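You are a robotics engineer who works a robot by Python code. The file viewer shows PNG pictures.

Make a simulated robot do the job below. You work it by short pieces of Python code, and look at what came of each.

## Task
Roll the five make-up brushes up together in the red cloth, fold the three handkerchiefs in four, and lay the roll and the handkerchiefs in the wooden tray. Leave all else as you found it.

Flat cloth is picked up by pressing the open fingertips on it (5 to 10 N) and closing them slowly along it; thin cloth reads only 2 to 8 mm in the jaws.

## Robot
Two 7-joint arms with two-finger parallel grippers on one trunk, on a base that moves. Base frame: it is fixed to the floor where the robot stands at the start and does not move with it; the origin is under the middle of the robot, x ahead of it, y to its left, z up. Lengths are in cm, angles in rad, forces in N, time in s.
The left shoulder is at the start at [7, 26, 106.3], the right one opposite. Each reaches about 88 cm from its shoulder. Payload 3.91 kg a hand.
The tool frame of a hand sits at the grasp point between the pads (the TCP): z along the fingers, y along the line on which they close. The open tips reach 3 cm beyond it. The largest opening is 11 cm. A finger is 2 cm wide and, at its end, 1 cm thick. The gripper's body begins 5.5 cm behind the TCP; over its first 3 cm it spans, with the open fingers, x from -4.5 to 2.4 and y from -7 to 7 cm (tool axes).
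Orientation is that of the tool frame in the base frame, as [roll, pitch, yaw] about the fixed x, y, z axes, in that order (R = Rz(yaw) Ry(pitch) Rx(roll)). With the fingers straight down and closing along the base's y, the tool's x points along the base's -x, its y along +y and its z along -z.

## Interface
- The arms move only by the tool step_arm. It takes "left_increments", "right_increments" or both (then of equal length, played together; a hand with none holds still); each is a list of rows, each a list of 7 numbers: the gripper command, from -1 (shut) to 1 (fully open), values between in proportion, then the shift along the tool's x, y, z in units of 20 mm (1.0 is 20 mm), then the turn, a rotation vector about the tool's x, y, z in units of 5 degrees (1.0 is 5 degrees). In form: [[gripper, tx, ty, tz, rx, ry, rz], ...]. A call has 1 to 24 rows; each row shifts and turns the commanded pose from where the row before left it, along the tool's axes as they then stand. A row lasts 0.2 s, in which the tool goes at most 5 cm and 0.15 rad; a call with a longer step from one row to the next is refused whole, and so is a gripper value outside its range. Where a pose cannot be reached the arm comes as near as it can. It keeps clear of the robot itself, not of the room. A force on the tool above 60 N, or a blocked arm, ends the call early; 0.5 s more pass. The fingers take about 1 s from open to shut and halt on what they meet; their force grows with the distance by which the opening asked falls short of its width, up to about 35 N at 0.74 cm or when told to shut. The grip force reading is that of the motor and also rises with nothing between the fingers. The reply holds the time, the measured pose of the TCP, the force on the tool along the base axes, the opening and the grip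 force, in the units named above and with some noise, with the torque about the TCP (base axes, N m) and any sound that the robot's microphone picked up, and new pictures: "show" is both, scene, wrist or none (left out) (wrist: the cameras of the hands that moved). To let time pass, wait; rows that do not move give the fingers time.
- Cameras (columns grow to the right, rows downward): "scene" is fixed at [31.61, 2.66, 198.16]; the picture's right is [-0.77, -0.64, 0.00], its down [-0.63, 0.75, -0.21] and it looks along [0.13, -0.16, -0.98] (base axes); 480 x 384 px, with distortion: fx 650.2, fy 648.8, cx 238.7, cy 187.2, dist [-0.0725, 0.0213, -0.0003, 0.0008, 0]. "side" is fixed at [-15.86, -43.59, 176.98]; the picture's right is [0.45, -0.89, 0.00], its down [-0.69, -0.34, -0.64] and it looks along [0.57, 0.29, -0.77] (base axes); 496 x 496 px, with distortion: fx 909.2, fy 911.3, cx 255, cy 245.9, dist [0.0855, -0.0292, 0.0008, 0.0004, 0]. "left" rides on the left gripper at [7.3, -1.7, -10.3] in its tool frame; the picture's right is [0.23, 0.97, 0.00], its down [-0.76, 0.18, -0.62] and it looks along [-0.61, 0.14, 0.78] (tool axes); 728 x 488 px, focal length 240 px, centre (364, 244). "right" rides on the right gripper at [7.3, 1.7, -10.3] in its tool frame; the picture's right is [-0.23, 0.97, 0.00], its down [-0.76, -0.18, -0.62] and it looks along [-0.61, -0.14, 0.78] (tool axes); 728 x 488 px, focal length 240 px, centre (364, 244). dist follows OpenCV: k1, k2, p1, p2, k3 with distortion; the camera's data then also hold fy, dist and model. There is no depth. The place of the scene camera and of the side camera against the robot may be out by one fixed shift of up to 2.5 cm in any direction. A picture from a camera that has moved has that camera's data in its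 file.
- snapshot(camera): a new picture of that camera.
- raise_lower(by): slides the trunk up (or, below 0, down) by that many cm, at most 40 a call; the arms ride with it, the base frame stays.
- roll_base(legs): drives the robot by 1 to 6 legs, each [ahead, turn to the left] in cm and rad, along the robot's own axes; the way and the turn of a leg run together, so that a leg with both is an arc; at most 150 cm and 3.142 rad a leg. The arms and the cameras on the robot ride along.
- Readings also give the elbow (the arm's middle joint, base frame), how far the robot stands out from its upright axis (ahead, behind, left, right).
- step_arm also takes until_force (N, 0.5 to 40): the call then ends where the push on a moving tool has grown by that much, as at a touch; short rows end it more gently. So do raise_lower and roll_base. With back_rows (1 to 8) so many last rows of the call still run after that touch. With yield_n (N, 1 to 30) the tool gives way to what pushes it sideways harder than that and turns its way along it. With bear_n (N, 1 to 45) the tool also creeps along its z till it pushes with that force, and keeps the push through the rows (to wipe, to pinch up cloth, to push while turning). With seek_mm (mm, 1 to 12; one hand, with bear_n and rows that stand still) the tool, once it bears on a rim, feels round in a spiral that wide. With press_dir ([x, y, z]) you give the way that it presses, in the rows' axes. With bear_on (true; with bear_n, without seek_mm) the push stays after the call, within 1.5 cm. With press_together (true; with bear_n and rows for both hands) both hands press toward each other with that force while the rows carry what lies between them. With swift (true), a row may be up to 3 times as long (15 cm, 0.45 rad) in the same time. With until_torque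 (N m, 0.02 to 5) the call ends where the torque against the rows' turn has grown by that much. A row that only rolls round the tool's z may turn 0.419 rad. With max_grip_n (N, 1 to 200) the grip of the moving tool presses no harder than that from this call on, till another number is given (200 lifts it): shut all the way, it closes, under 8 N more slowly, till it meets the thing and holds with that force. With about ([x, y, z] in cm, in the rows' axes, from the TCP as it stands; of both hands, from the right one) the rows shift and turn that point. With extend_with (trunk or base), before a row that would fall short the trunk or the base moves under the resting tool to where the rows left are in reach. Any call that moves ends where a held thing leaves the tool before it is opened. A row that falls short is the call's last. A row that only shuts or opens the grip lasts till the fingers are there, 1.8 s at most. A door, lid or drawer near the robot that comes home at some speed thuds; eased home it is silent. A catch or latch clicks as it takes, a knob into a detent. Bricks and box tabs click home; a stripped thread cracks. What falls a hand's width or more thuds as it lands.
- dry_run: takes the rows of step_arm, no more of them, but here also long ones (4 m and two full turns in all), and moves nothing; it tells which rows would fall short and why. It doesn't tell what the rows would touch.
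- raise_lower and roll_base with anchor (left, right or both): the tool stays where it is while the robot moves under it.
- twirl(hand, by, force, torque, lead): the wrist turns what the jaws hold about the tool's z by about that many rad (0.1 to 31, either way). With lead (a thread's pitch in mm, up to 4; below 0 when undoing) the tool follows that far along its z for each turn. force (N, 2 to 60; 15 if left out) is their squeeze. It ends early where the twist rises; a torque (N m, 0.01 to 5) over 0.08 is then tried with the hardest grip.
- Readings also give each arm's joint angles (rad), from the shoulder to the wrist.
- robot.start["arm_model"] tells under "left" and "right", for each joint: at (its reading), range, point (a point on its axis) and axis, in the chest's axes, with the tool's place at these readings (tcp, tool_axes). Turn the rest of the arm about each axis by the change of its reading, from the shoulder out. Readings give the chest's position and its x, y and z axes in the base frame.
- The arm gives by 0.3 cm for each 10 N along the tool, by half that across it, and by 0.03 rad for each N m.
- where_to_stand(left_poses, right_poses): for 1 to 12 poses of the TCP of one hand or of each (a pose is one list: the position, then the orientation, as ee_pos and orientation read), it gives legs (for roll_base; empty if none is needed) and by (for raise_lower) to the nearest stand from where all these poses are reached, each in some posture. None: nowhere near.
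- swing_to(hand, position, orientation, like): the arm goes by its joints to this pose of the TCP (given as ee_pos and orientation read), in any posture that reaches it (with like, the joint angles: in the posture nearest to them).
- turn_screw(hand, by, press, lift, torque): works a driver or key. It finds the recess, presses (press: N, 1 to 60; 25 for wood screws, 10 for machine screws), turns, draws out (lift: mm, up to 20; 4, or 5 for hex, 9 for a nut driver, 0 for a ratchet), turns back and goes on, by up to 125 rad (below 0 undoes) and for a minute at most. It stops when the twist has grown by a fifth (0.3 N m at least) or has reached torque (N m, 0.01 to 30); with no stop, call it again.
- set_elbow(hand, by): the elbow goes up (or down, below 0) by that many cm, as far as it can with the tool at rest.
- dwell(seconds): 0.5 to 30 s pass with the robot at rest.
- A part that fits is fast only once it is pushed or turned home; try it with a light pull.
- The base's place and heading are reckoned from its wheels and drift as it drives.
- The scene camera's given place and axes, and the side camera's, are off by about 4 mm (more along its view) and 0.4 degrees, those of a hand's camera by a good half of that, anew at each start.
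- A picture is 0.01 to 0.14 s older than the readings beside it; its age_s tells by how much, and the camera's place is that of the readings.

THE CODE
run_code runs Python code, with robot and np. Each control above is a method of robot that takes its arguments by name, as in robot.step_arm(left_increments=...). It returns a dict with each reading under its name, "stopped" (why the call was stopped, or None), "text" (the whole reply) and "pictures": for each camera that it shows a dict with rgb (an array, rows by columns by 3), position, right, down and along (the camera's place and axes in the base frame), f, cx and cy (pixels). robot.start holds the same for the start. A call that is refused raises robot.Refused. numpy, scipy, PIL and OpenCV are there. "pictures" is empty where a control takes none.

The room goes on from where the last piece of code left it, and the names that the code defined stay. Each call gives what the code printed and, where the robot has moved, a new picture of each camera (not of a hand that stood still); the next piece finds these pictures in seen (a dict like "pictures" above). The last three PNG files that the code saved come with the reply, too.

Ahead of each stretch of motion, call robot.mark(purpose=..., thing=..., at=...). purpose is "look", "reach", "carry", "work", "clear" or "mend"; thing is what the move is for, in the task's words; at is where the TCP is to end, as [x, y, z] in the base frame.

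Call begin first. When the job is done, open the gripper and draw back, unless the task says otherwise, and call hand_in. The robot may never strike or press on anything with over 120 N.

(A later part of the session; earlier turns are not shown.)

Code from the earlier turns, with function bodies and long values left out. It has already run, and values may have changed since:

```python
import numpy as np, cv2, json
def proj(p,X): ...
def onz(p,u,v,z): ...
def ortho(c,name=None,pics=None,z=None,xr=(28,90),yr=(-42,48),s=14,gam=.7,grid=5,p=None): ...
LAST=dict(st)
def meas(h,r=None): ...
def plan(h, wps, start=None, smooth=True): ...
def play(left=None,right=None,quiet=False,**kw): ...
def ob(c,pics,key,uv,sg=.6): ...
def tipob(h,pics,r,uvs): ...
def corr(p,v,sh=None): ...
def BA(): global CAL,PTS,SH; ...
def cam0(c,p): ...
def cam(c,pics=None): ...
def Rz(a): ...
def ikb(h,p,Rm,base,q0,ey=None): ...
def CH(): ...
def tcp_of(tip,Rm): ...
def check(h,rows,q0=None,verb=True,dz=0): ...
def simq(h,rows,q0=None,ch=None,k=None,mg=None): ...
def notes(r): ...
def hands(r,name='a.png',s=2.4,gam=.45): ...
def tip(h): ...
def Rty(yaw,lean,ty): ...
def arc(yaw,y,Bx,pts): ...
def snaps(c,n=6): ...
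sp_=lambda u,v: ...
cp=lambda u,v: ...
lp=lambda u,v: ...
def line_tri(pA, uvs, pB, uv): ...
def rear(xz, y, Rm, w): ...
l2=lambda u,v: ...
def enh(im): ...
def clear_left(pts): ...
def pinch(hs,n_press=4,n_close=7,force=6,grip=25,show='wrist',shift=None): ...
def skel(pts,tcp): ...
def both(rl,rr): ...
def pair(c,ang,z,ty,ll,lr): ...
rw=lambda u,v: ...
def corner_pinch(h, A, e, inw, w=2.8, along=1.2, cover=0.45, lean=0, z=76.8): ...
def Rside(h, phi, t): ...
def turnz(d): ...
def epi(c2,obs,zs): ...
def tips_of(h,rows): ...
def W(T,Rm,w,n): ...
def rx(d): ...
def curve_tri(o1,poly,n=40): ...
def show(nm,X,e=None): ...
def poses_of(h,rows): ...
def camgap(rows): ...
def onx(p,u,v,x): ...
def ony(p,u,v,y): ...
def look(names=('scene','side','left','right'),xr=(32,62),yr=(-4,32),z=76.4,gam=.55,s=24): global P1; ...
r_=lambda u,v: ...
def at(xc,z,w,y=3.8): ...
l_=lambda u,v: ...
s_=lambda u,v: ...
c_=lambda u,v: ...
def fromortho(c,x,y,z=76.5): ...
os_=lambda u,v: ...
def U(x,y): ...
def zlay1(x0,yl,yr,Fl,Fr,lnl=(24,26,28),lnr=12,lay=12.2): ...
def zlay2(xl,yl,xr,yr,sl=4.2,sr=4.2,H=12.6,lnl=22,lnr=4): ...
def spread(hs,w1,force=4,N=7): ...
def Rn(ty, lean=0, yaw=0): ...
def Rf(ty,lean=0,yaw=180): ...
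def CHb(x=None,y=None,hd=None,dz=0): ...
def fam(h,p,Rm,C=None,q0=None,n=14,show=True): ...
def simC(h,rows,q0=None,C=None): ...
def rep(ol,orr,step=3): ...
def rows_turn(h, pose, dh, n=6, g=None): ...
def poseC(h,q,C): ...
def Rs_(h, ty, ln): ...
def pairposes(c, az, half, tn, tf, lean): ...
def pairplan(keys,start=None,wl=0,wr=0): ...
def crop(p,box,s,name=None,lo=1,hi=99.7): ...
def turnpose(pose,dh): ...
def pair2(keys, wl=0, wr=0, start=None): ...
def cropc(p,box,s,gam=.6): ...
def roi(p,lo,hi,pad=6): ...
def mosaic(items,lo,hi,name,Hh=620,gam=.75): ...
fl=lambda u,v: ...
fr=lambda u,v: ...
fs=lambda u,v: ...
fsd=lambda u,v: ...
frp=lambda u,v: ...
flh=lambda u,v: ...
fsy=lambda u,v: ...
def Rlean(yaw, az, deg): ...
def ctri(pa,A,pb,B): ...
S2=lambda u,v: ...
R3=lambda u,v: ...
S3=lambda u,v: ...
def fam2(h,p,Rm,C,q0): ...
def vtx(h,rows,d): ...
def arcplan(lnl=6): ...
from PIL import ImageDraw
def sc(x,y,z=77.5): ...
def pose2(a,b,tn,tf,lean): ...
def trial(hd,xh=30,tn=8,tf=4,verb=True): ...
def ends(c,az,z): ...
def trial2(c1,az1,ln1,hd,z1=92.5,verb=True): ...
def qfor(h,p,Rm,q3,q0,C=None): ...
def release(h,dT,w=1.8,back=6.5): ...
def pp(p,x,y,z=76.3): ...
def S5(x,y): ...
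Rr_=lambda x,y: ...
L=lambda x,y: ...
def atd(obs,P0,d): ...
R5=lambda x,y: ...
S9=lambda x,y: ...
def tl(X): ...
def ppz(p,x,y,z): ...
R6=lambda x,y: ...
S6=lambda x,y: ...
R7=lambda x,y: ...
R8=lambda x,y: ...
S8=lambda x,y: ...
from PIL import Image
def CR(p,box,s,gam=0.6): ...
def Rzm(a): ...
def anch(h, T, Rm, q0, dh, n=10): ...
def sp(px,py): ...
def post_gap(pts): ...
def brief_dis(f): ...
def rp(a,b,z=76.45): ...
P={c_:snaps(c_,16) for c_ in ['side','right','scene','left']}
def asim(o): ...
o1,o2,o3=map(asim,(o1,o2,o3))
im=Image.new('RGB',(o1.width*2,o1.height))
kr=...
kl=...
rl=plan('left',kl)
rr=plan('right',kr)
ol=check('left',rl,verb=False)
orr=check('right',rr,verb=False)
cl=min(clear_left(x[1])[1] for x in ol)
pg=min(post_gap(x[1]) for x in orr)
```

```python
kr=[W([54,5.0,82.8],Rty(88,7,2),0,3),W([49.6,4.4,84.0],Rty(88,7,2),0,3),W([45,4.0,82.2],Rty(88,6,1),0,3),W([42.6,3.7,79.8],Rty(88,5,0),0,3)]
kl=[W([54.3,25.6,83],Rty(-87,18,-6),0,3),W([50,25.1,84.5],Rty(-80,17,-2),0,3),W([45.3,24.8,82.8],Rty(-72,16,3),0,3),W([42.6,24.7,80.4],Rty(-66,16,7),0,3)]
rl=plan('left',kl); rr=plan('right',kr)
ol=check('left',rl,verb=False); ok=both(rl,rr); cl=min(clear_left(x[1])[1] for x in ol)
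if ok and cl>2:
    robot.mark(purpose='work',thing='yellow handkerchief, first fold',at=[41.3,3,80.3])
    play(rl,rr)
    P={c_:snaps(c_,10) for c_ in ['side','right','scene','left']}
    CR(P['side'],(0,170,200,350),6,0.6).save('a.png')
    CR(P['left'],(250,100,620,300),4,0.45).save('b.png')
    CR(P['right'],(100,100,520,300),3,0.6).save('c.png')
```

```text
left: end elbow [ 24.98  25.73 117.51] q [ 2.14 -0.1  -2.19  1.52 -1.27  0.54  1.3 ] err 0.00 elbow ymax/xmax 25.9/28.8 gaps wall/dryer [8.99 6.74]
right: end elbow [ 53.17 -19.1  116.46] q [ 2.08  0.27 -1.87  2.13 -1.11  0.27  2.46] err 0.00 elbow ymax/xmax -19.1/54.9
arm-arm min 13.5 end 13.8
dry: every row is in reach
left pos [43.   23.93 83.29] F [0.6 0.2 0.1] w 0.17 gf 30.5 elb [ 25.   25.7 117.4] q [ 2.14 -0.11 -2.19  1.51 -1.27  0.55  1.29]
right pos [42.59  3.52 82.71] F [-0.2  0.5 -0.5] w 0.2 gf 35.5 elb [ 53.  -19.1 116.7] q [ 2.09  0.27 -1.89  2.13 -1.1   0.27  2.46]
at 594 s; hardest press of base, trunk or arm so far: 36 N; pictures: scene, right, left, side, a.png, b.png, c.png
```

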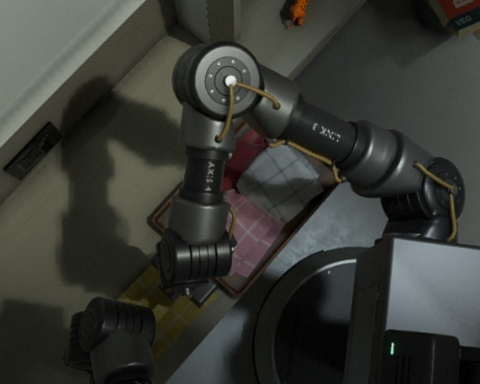

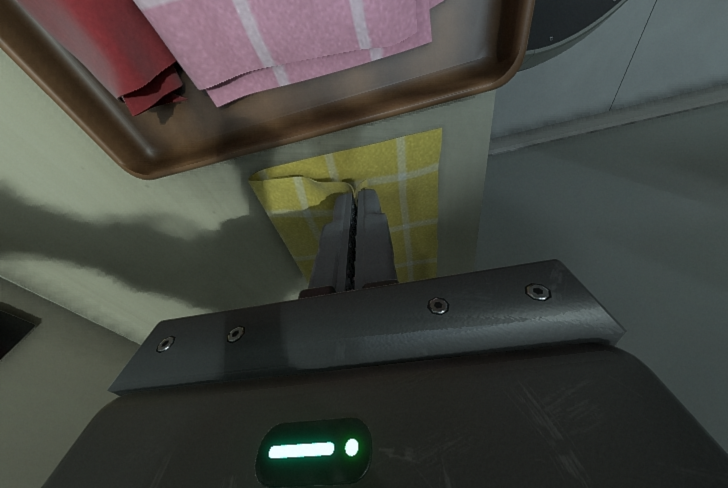

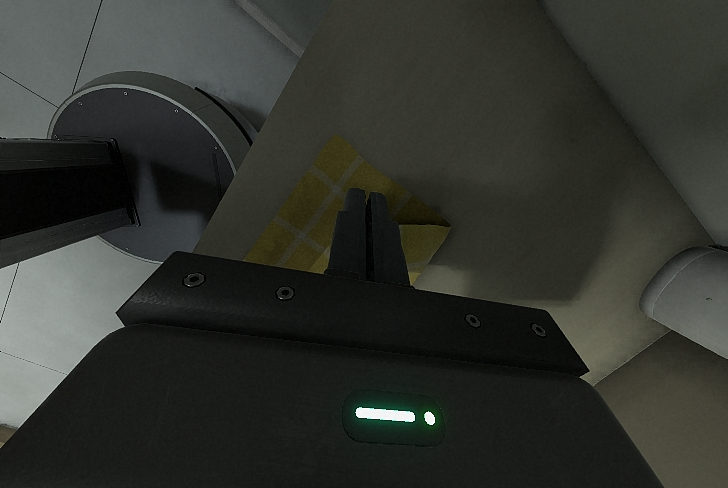

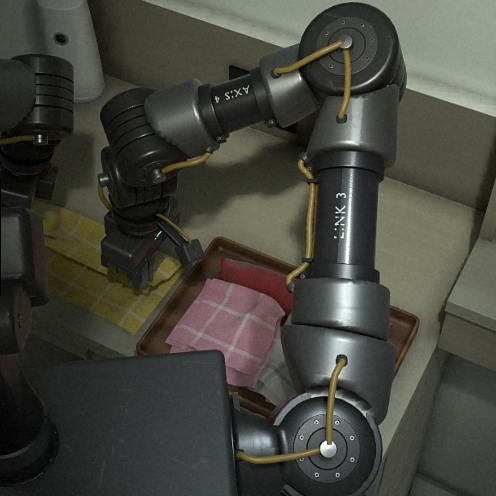

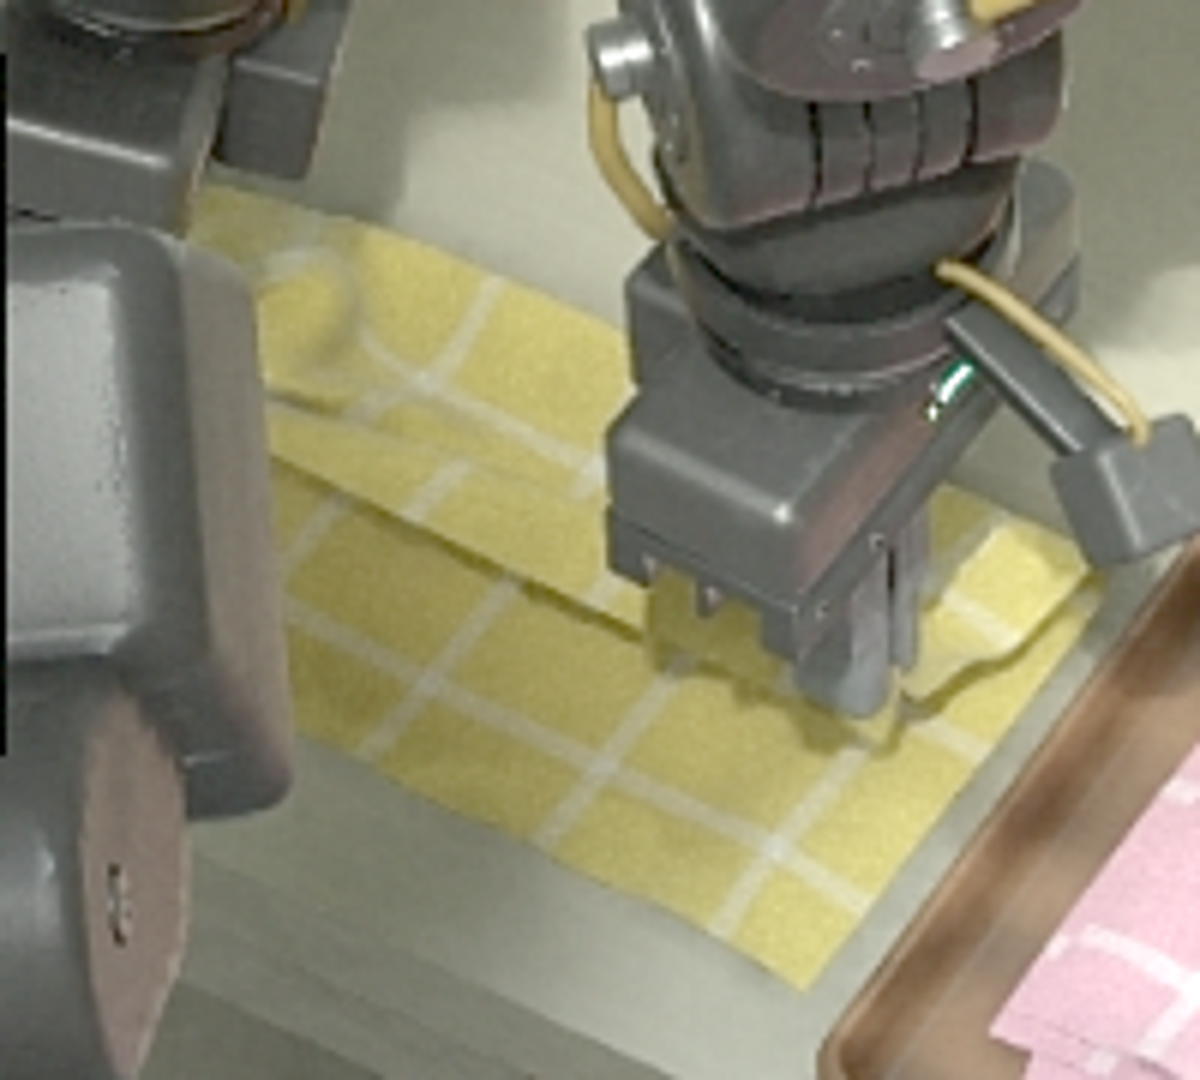

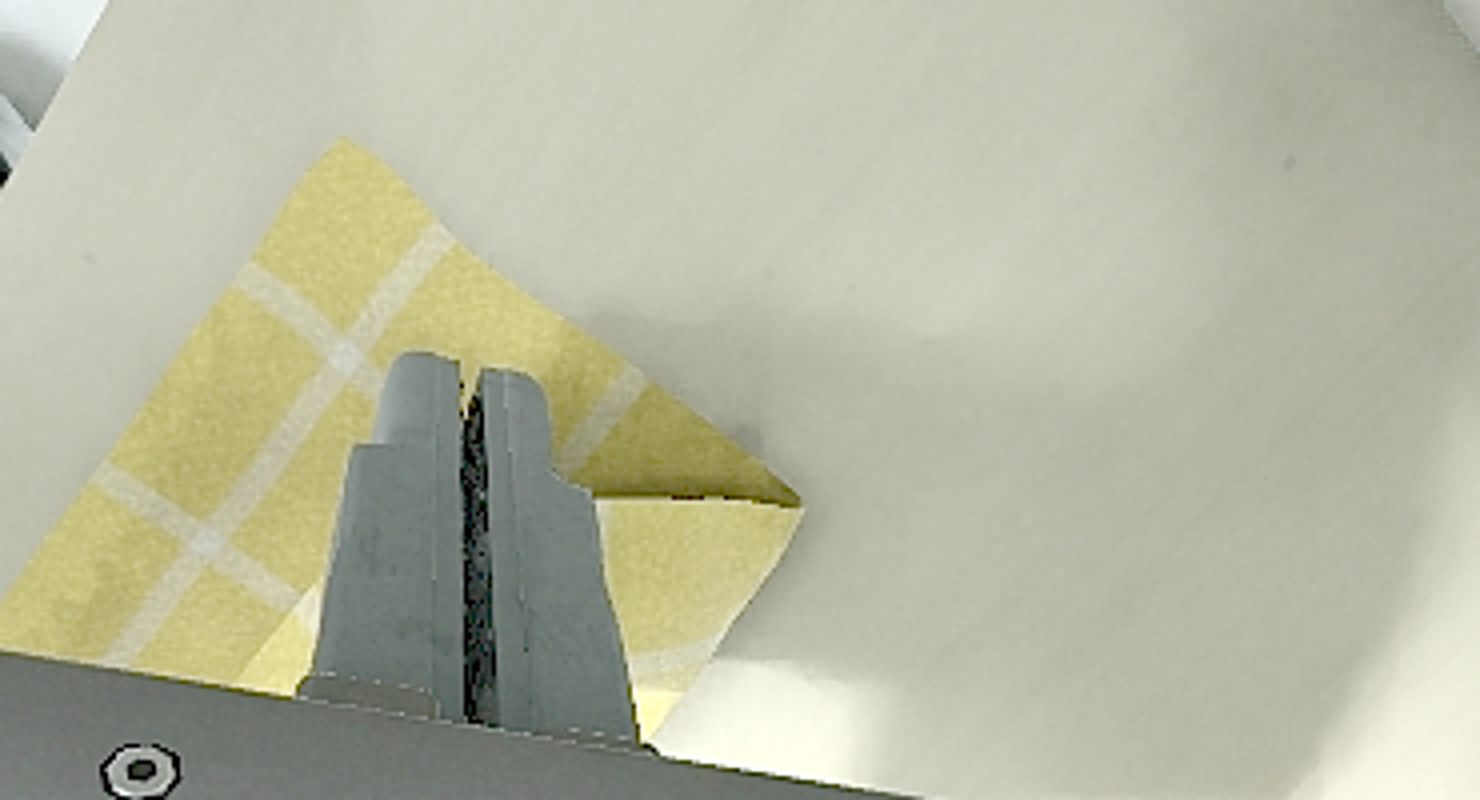

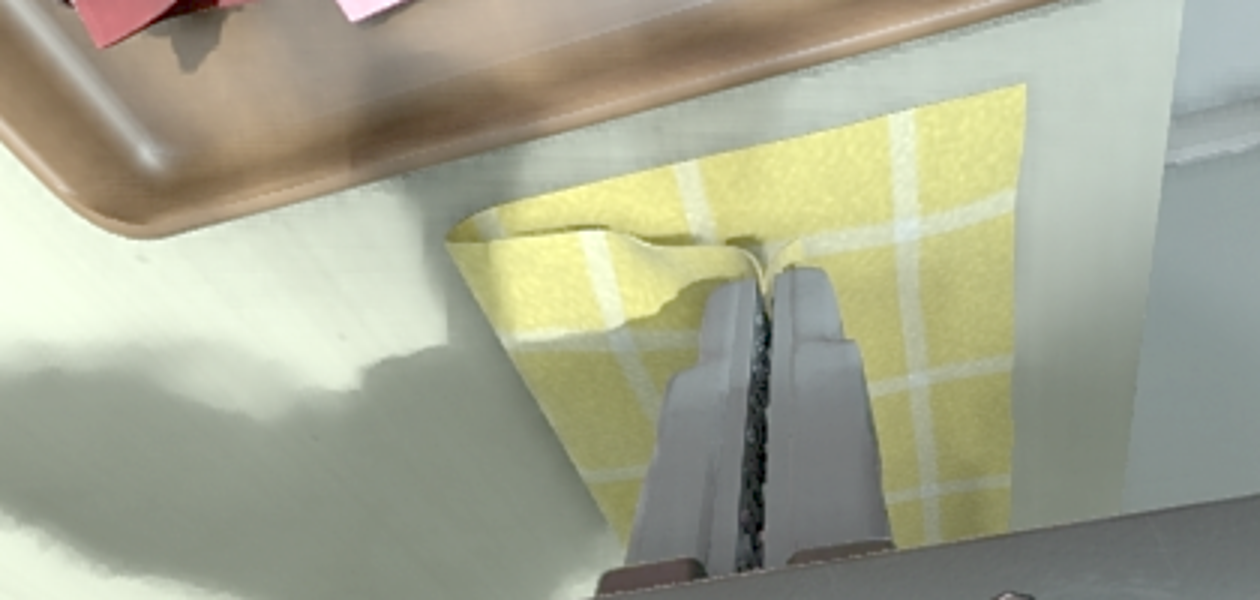

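```python
L_=P['left'];R_=P['right']
print('fold L',np.round(onz(L_,450.5,226.5,76.6),2),'corner L',np.round(onz(L_,250+345/4,100+136/4,76.35),2),'s1',np.round(onz(L_,250+442/4,100+235/4,76.35),2),'s2',np.round(onz(L_,250+637/4,100+375/4,76.35),2))
print('fold R',np.round(onz(R_,100+446/3,100+240/3,76.6),2),'corner R',np.round(onz(R_,100+1026/3,100+84/3,76.35),2),'s1',np.round(onz(R_,100+903/3,100+112/3,76.35),2),'s2',np.round(onz(R_,100+686/3,100+162/3,76.35),2),'s3',np.round(onz(R_,100+485/3,100+210/3,76.35),2))
p,Rm=meas('left');T=tip('left')
for nm,X in {'tip':T,'padtop':T-2.5*Rm[:,2]-Rm[:,0],'padbot':T-Rm[:,0]}.items(): print(nm,np.round((np.ravel(proj(L_,X))-[250,100])*4),np.round((np.ravel(proj(P['side'],X))-[0,170])*6))
print(np.round((np.ravel(proj(P['side'],tip('right')))-[0,170])*6))
```

```text
fold L [50.4  26.93 76.6 ] corner L [38.8  27.3  76.35] s1 [41.18 26.94 76.35] s2 [45.86 27.04 76.35]
fold R [50.48  1.51 76.6 ] corner R [36.92  1.71 76.35] s1 [39.52  1.59 76.35] s2 [44.41  1.36 76.35] s3 [49.33  1.17 76.35]
tip [452. 421.] [ 27. 379.]
padtop [435. 568.] [ 82. 323.]
padbot [438. 474.] [ 71. 389.]
[806. 722.]
at 594 s; hardest press of base, trunk or arm so far: 36 N; pictures: none, as the robot has not moved
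```

```python
RLf=Rty(-62,14,9)
rl=plan('left',[W([41.9,24.2,77.6],RLf,0,4)]); rr=plan('right',[W([40.7,3.0,77.2],Rty(88,3,0),0,4)])
ol=check('left',rl,verb=False); ok=both(rl,rr); cl=min(clear_left(x[1])[1] for x in ol)
if ok and cl>2:
    play(rl,rr)
    T=tip('left'); yv=RLf[:,1]*np.sign(RLf[0,1]); yv[2]=0
    rl=plan('left',[W(T-yv*1.0,RLf,2.4,4),W(T-yv*1.2+np.array([-0.5,1.0,2.5]),Rty(-66,13,6),2.8,3),W(T+np.array([-1.6,2.5,5.5]),Rty(-75,12,3),2.8,3)])
    ol=check('left',rl); cl=min(clear_left(x[1])[1] for x in ol)
    if cl>2 and max(x[1][3][1] for x in ol)<33:
        robot.mark(purpose='clear',thing='yellow handkerchief, left corner',at=[40.3,26,86])
        play(rl,None)
    P={c_:snaps(c_,10) for c_ in ['side','right','scene','left']}
    CR(P['side'],(0,170,200,350),6,0.6).save('a.png')
    CR(P['left'],(250,130,520,300),5,0.45).save('b.png')
    CR(P['right'],(100,100,520,300),3,0.6).save('c.png')
```

```text
left: end elbow [ 25.72  26.26 115.76] q [ 2.09 -0.1  -2.21  1.52 -1.24  0.54  1.39] err 0.00 elbow ymax/xmax 26.3/25.7 gaps wall/dryer [8.64 8.36]
right: end elbow [ 52.96 -17.12 115.4 ] q [ 2.05  0.23 -1.9   2.18 -1.1   0.22  2.53] err 0.00 elbow ymax/xmax -17.1/53.0
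arm-arm min 13.9 end 14.3
dry: every row is in reach
left pos [42.32 23.42 80.53] F [ 0.2 -0.6 -0.1] w 0.17 gf 31.2 elb [ 25.8  26.6 115.4] q [ 2.07 -0.09 -2.18  1.51 -1.27  0.53  1.37]
right pos [40.68  2.75 80.16] F [-0.2  1.3 -0.4] w 0.2 gf 35.1 elb [ 53.1 -17.2 115.3] q [ 2.05  0.23 -1.89  2.19 -1.1   0.21  2.54]
left: end elbow [ 20.67  30.03 120.69] q [ 2.23  0.05 -2.18  1.69 -1.18  0.52  1.2 ] err 0.00 elbow ymax/xmax 30.0/25.7 gaps wall/dryer [4.87 5.89]
left pos [40.4  26.11 86.01] F [ 0.7  0.5 -0.2] w 2.67 gf 0.1 elb [ 20.8  30.5 120.2] q [ 2.21  0.07 -2.15  1.69 -1.21  0.5   1.19]
at 598 s; hardest press of base, trunk or arm so far: 36 N; pictures: scene, right, left, side, a.png, b.png, c.png
```

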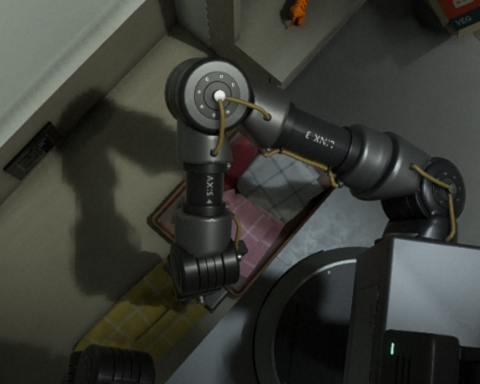

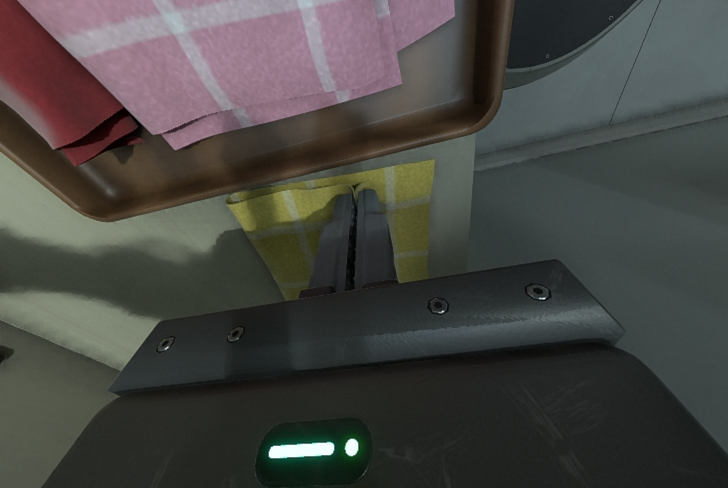

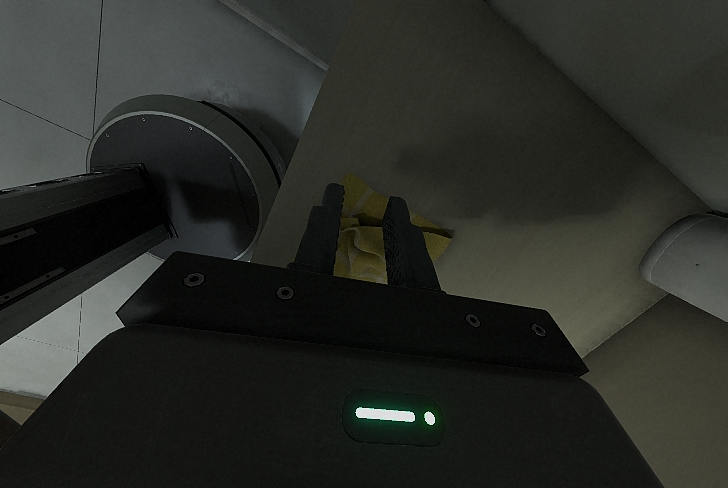

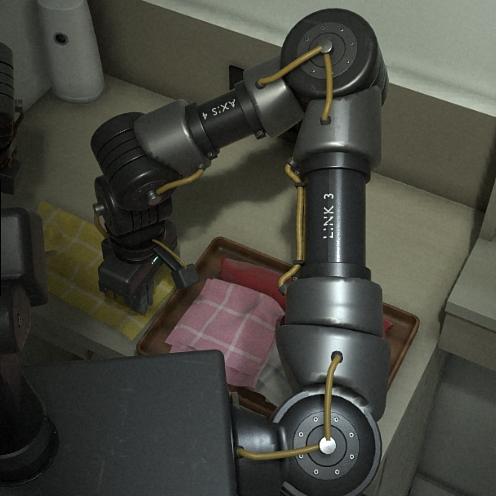

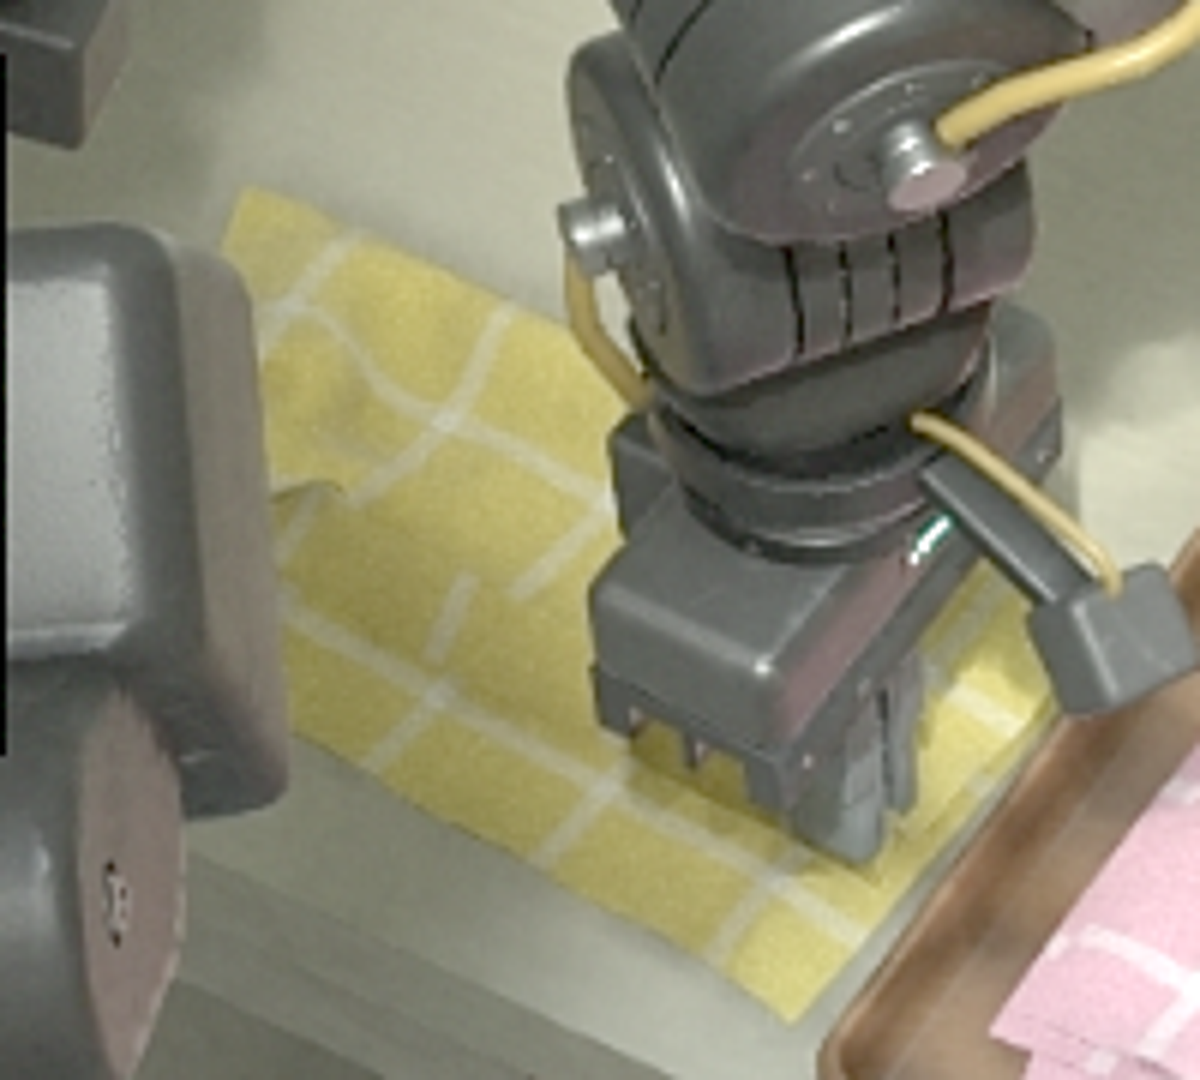

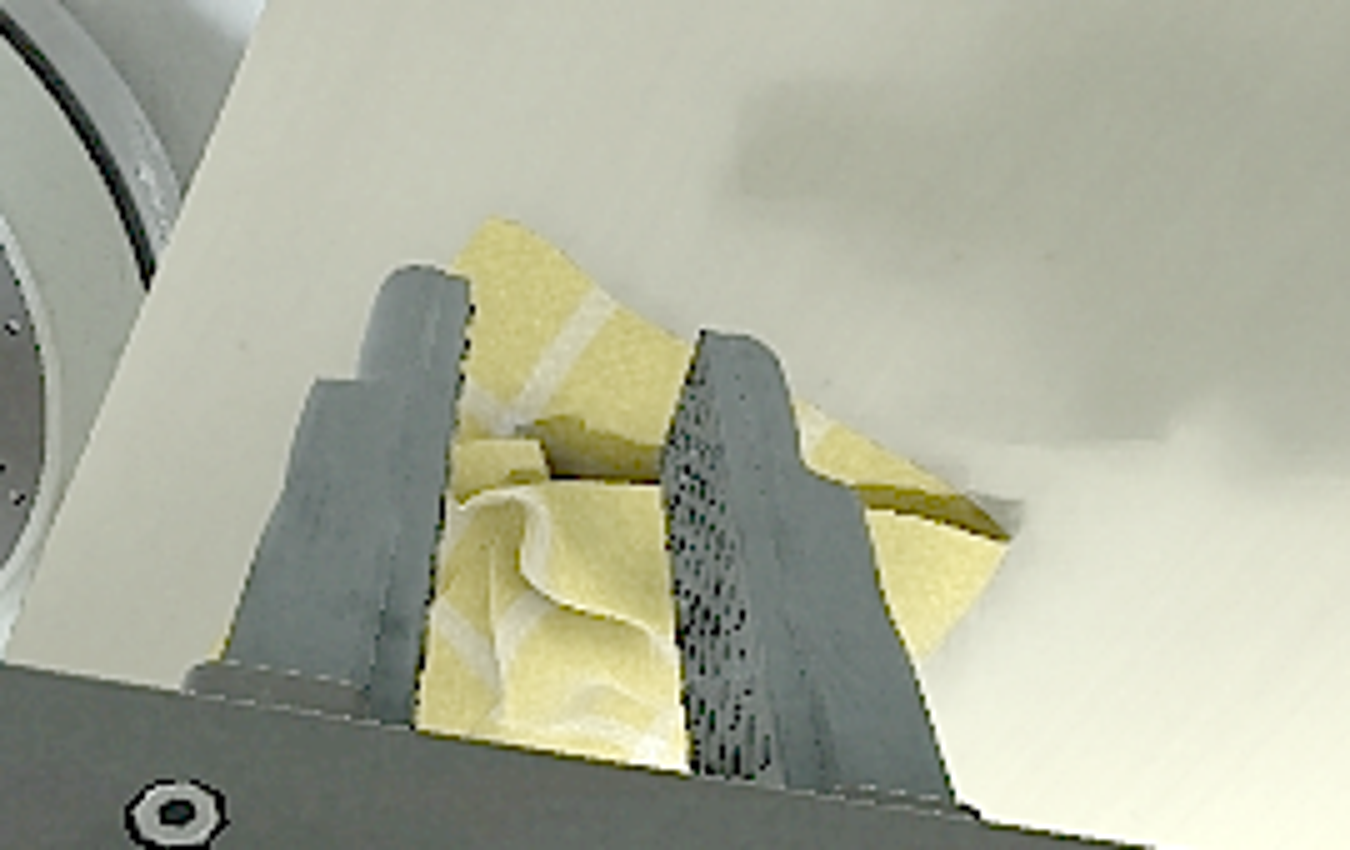

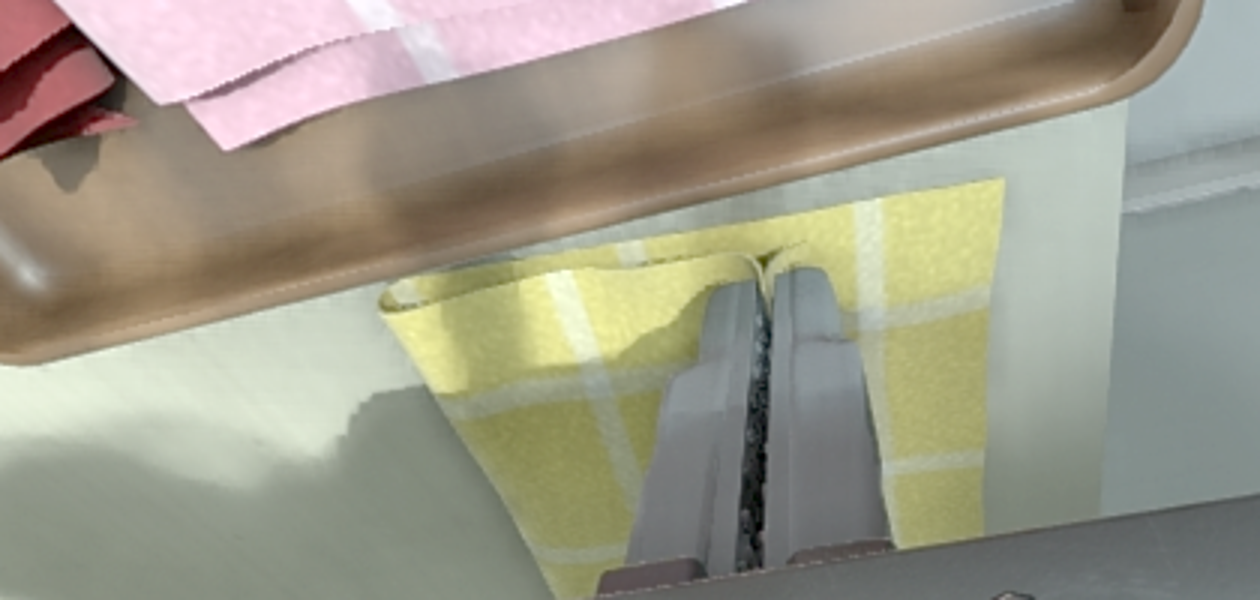

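```python
P={c_:snaps(c_,30) for c_ in ['side','scene','left']}
CR(P['left'],(322,190,412,290),11,0.45).save('a.png')
CR(P['scene'],(65,255,215,384),8,0.5).save('b.png')
CR(P['side'],(30,195,130,315),9,0.55).save('c.png')
```

```text
at 598 s; hardest press of base, trunk or arm so far: 36 N; pictures: a.png, b.png, c.png
```

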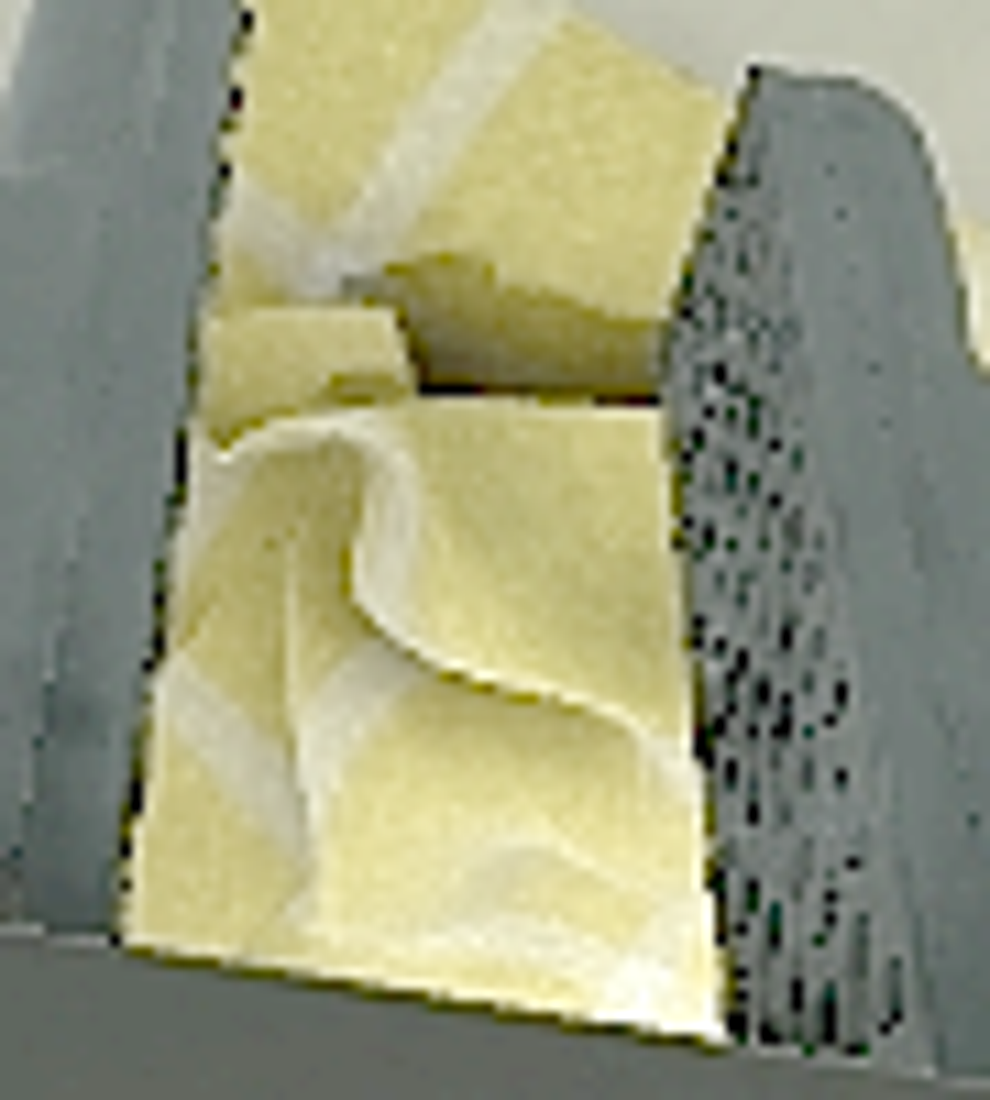

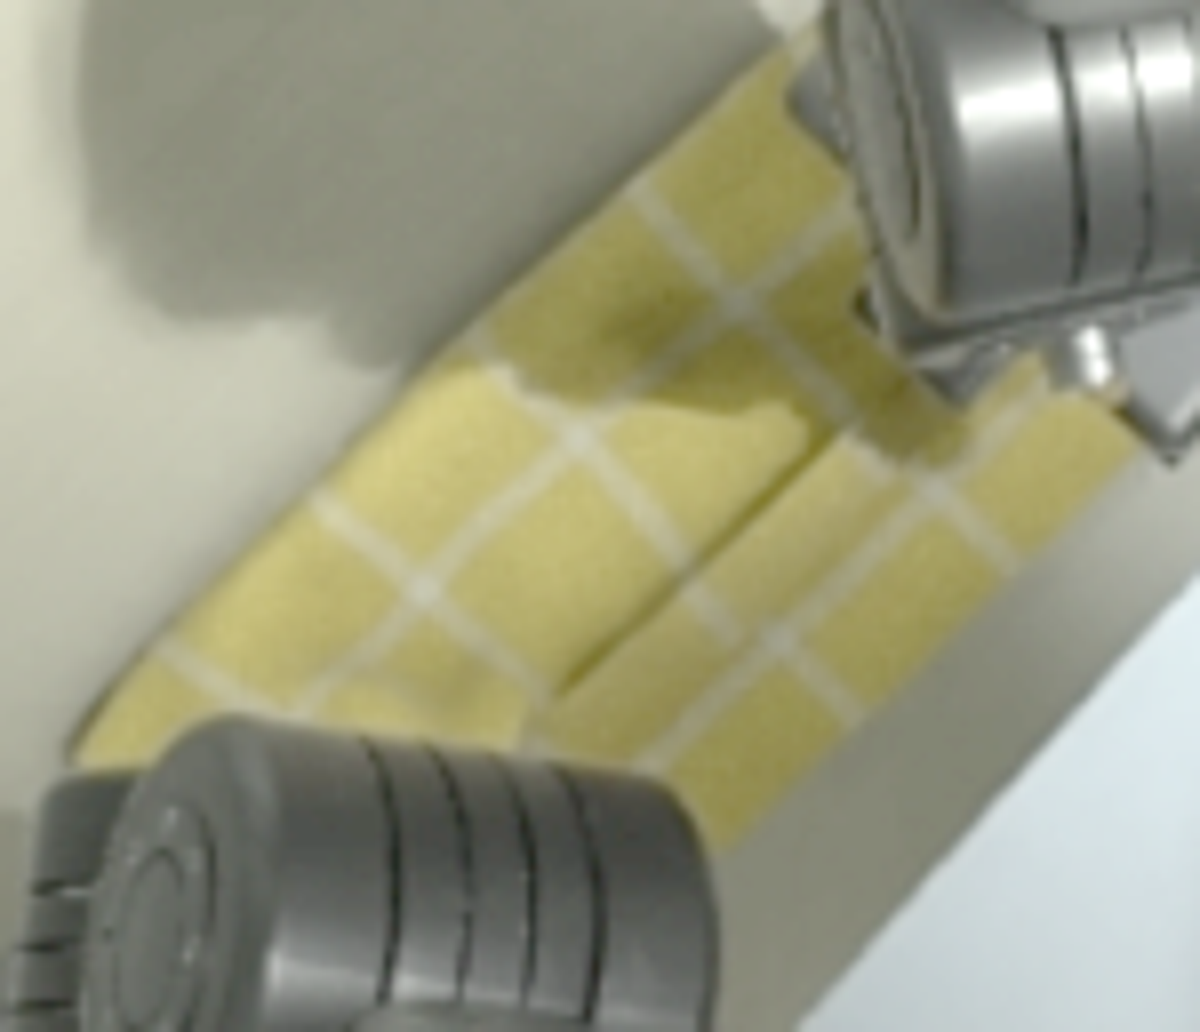

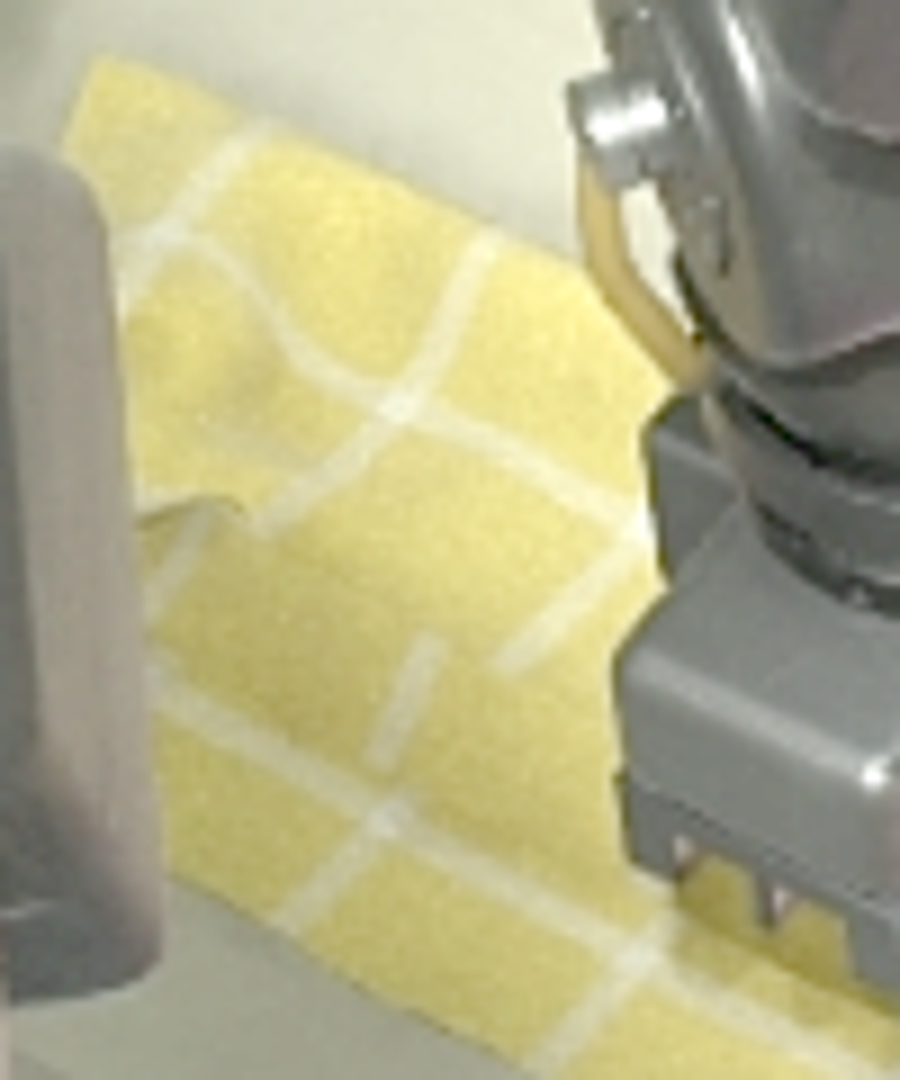

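```python
L_=P['left']
def lp(a,b,z): return onz(L_,322+a/11,190+b/11,z)
for nm,(a,b) in {'tabA':(390,310),'tabB':(212,320),'tabC':(412,392),'tabD':(200,450),'edge1':(660,405),'edge0':(400,402),'curl':(215,460),'ridge1':(385,600),'ridge2':(640,730),'cross':(310,890),'st':(170,670),'botcross':(320,265),'cross2':(640,980)}.items():
    print(nm,[list(np.round(lp(a,b,z)[:2],1)) for z in (76.6,77.5,78.5)])
o2=asim(ortho('left',None,P,z=76.6,xr=(36,53),yr=(14,30),s=50,grid=1,gam=0.45)); o2.save('a.png')
o3=asim(ortho('scene',None,P,z=76.6,xr=(34,54),yr=(0,30),s=35,grid=2,gam=0.5)); o3.save('b.png')
print(np.round(L_['position'],1))
```

```text
tabA [[np.float64(41.6), np.float64(23.7)], [np.float64(41.4), np.float64(24.0)], [np.float64(41.2), np.float64(24.3)]]
tabB [[np.float64(40.3), np.float64(23.0)], [np.float64(40.2), np.float64(23.3)], [np.float64(40.0), np.float64(23.7)]]
tabC [[np.float64(42.1), np.float64(23.1)], [np.float64(41.9), np.float64(23.4)], [np.float64(41.7), np.float64(23.8)]]
tabD [[np.float64(40.7), np.float64(21.8)], [np.float64(40.6), np.float64(22.2)], [np.float64(40.4), np.float64(22.6)]]
edge1 [[np.float64(44.1), np.float64(24.0)], [np.float64(43.8), np.float64(24.3)], [np.float64(43.5), np.float64(24.6)]]
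edge0 [[np.float64(42.0), np.float64(23.0)], [np.float64(41.8), np.float64(23.3)], [np.float64(41.6), np.float64(23.7)]]
curl [[np.float64(40.8), np.float64(21.8)], [np.float64(40.7), np.float64(22.2)], [np.float64(40.5), np.float64(22.6)]]
ridge1 [[np.float64(42.8), np.float64(21.2)], [np.float64(42.6), np.float64(21.6)], [np.float64(42.3), np.float64(22.1)]]
ridge2 [[np.float64(45.5), np.float64(21.1)], [np.float64(45.2), np.float64(21.5)], [np.float64(44.8), np.float64(21.9)]]
cross [[np.float64(43.5), np.float64(18.2)], [np.float64(43.3), np.float64(18.7)], [np.float64(43.0), np.float64(19.3)]]
st [[np.float64(41.3), np.float64(19.8)], [np.float64(41.2), np.float64(20.2)], [np.float64(41.0), np.float64(20.7)]]
botcross [[np.float64(40.9), np.float64(23.8)], [np.float64(40.7), np.float64(24.1)], [np.float64(40.6), np.float64(24.4)]]
cross2 [[np.float64(46.8), np.float64(18.6)], [np.float64(46.4), np.float64(19.1)], [np.float64(46.0), np.float64(19.7)]]
[37.6 30.5 97.6]
at 598 s; hardest press of base, trunk or arm so far: 36 N; pictures: a.png, b.png
```

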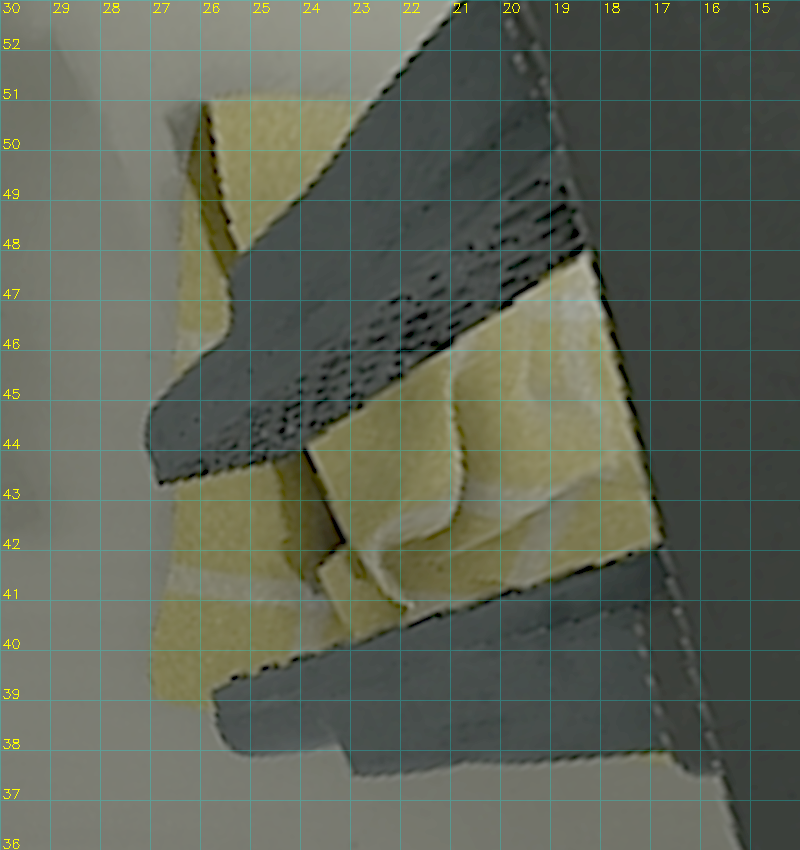

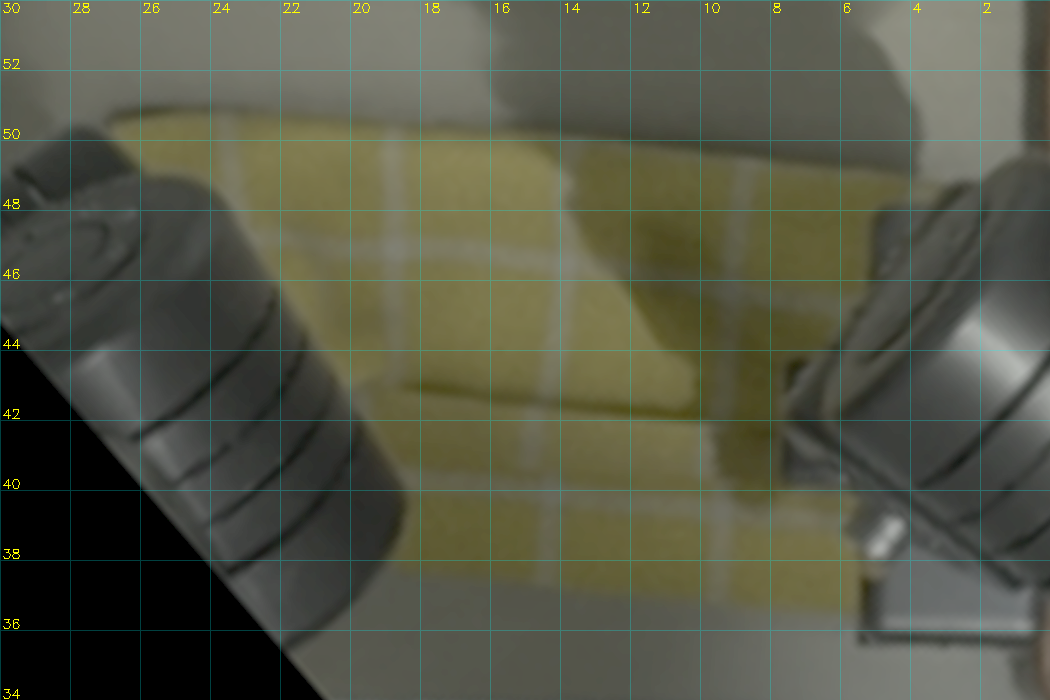

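```python
Rs=Rlean(-142,218,4)
print(np.round(Rs,2))
cL=np.array([43.0,20.85,77.0])
rl=plan('left',[W(cL+np.array([-0.3,0.5,3.6]),Rs,5.55,10),W(cL+np.array([0,0,1.2]),Rs,5.55,3)])
ol=check('left',rl); print(min(clear_left(x[1])[1] for x in ol))
orr=check('right',[[-1,0,0,0,0,0,0]]*len(rl),verb=False); rep(ol,orr,4)
```

```text
[[ 0.79  0.62  0.05]
 [ 0.61 -0.79  0.04]
 [ 0.07  0.   -1.  ]]
left: end elbow [ 22.15  30.61 118.29] q [ 2.15  0.04 -2.18  1.74 -0.92  0.41  0.21] err 0.00 elbow ymax/xmax 30.9/22.2 gaps wall/dryer [4.  5.8]
5.797953537323911
0 [ 2.22  0.07 -2.15  1.71 -1.18  0.49  1.09] [ 20.  31. 120.] 0.0 | [ 2.05  0.23 -1.89  2.18 -1.1   0.21  2.54] [ 53. -17. 115.] 0.0 19.5
4 [ 2.23  0.08 -2.16  1.74 -1.07  0.46  0.71] [ 20.  31. 121.] 0.0 | [ 2.05  0.23 -1.89  2.19 -1.1   0.21  2.54] [ 53. -17. 115.] 0.0 19.2
8 [ 2.21  0.06 -2.18  1.75 -0.95  0.46  0.3 ] [ 21.  30. 120.] 0.0 | [ 2.05  0.23 -1.89  2.19 -1.1   0.21  2.54] [ 53. -17. 115.] 0.0 18.8
12 [ 2.15  0.04 -2.18  1.74 -0.92  0.41  0.21] [ 22.  31. 118.] 0.0 | [ 2.05  0.23 -1.89  2.18 -1.1   0.22  2.54] [ 53. -17. 115.] 0.0 18.0
12 [ 2.15  0.04 -2.18  1.74 -0.92  0.41  0.21] [ 22.  31. 118.] 0.0 | [ 2.05  0.23 -1.89  2.18 -1.1   0.22  2.54] [ 53. -17. 115.] 0.0 18.0
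at 598 s; hardest press of base, trunk or arm so far: 36 N; pictures: none, as the robot has not moved
```

```python
robot.mark(purpose='mend',thing='yellow handkerchief, crumpled left corner',at=[43,20.7,80])
play(rl,None)
P={c_:snaps(c_,16) for c_ in ['left']}
L_=P['left']
im=CR(L_,(250,120,490,290),6,0.45); d=ImageDraw.Draw(im)
p,Rm=meas('left'); T=tip('left'); w=LAST['left_width']
for sg in(1,-1):
    pts=[]
    for a,b in [(-1,0),(1,0),(1,1),(-1,1),(-1,0)]:
        X=T+Rm[:,0]*a+Rm[:,1]*sg*(w/2+b); X[2]=76.5
        u=np.ravel(proj(L_,X)); pts.append(((u[0]-250)*6,(u[1]-120)*6))
    d.line(pts,fill=(255,0,0),width=1)
im.save('a.png'); print(T,w)
```

```text
left pos [42.84 20.72 81.24] F [0.2 0.3 0.2] w 5.54 gf 0.0 elb [ 22.2  30.7 118.3] q [ 2.15  0.05 -2.18  1.74 -0.92  0.41  0.21]
[43.   20.83 78.25] 5.54
at 601 s; hardest press of base, trunk or arm so far: 36 N; pictures: scene, left, side, a.png
```

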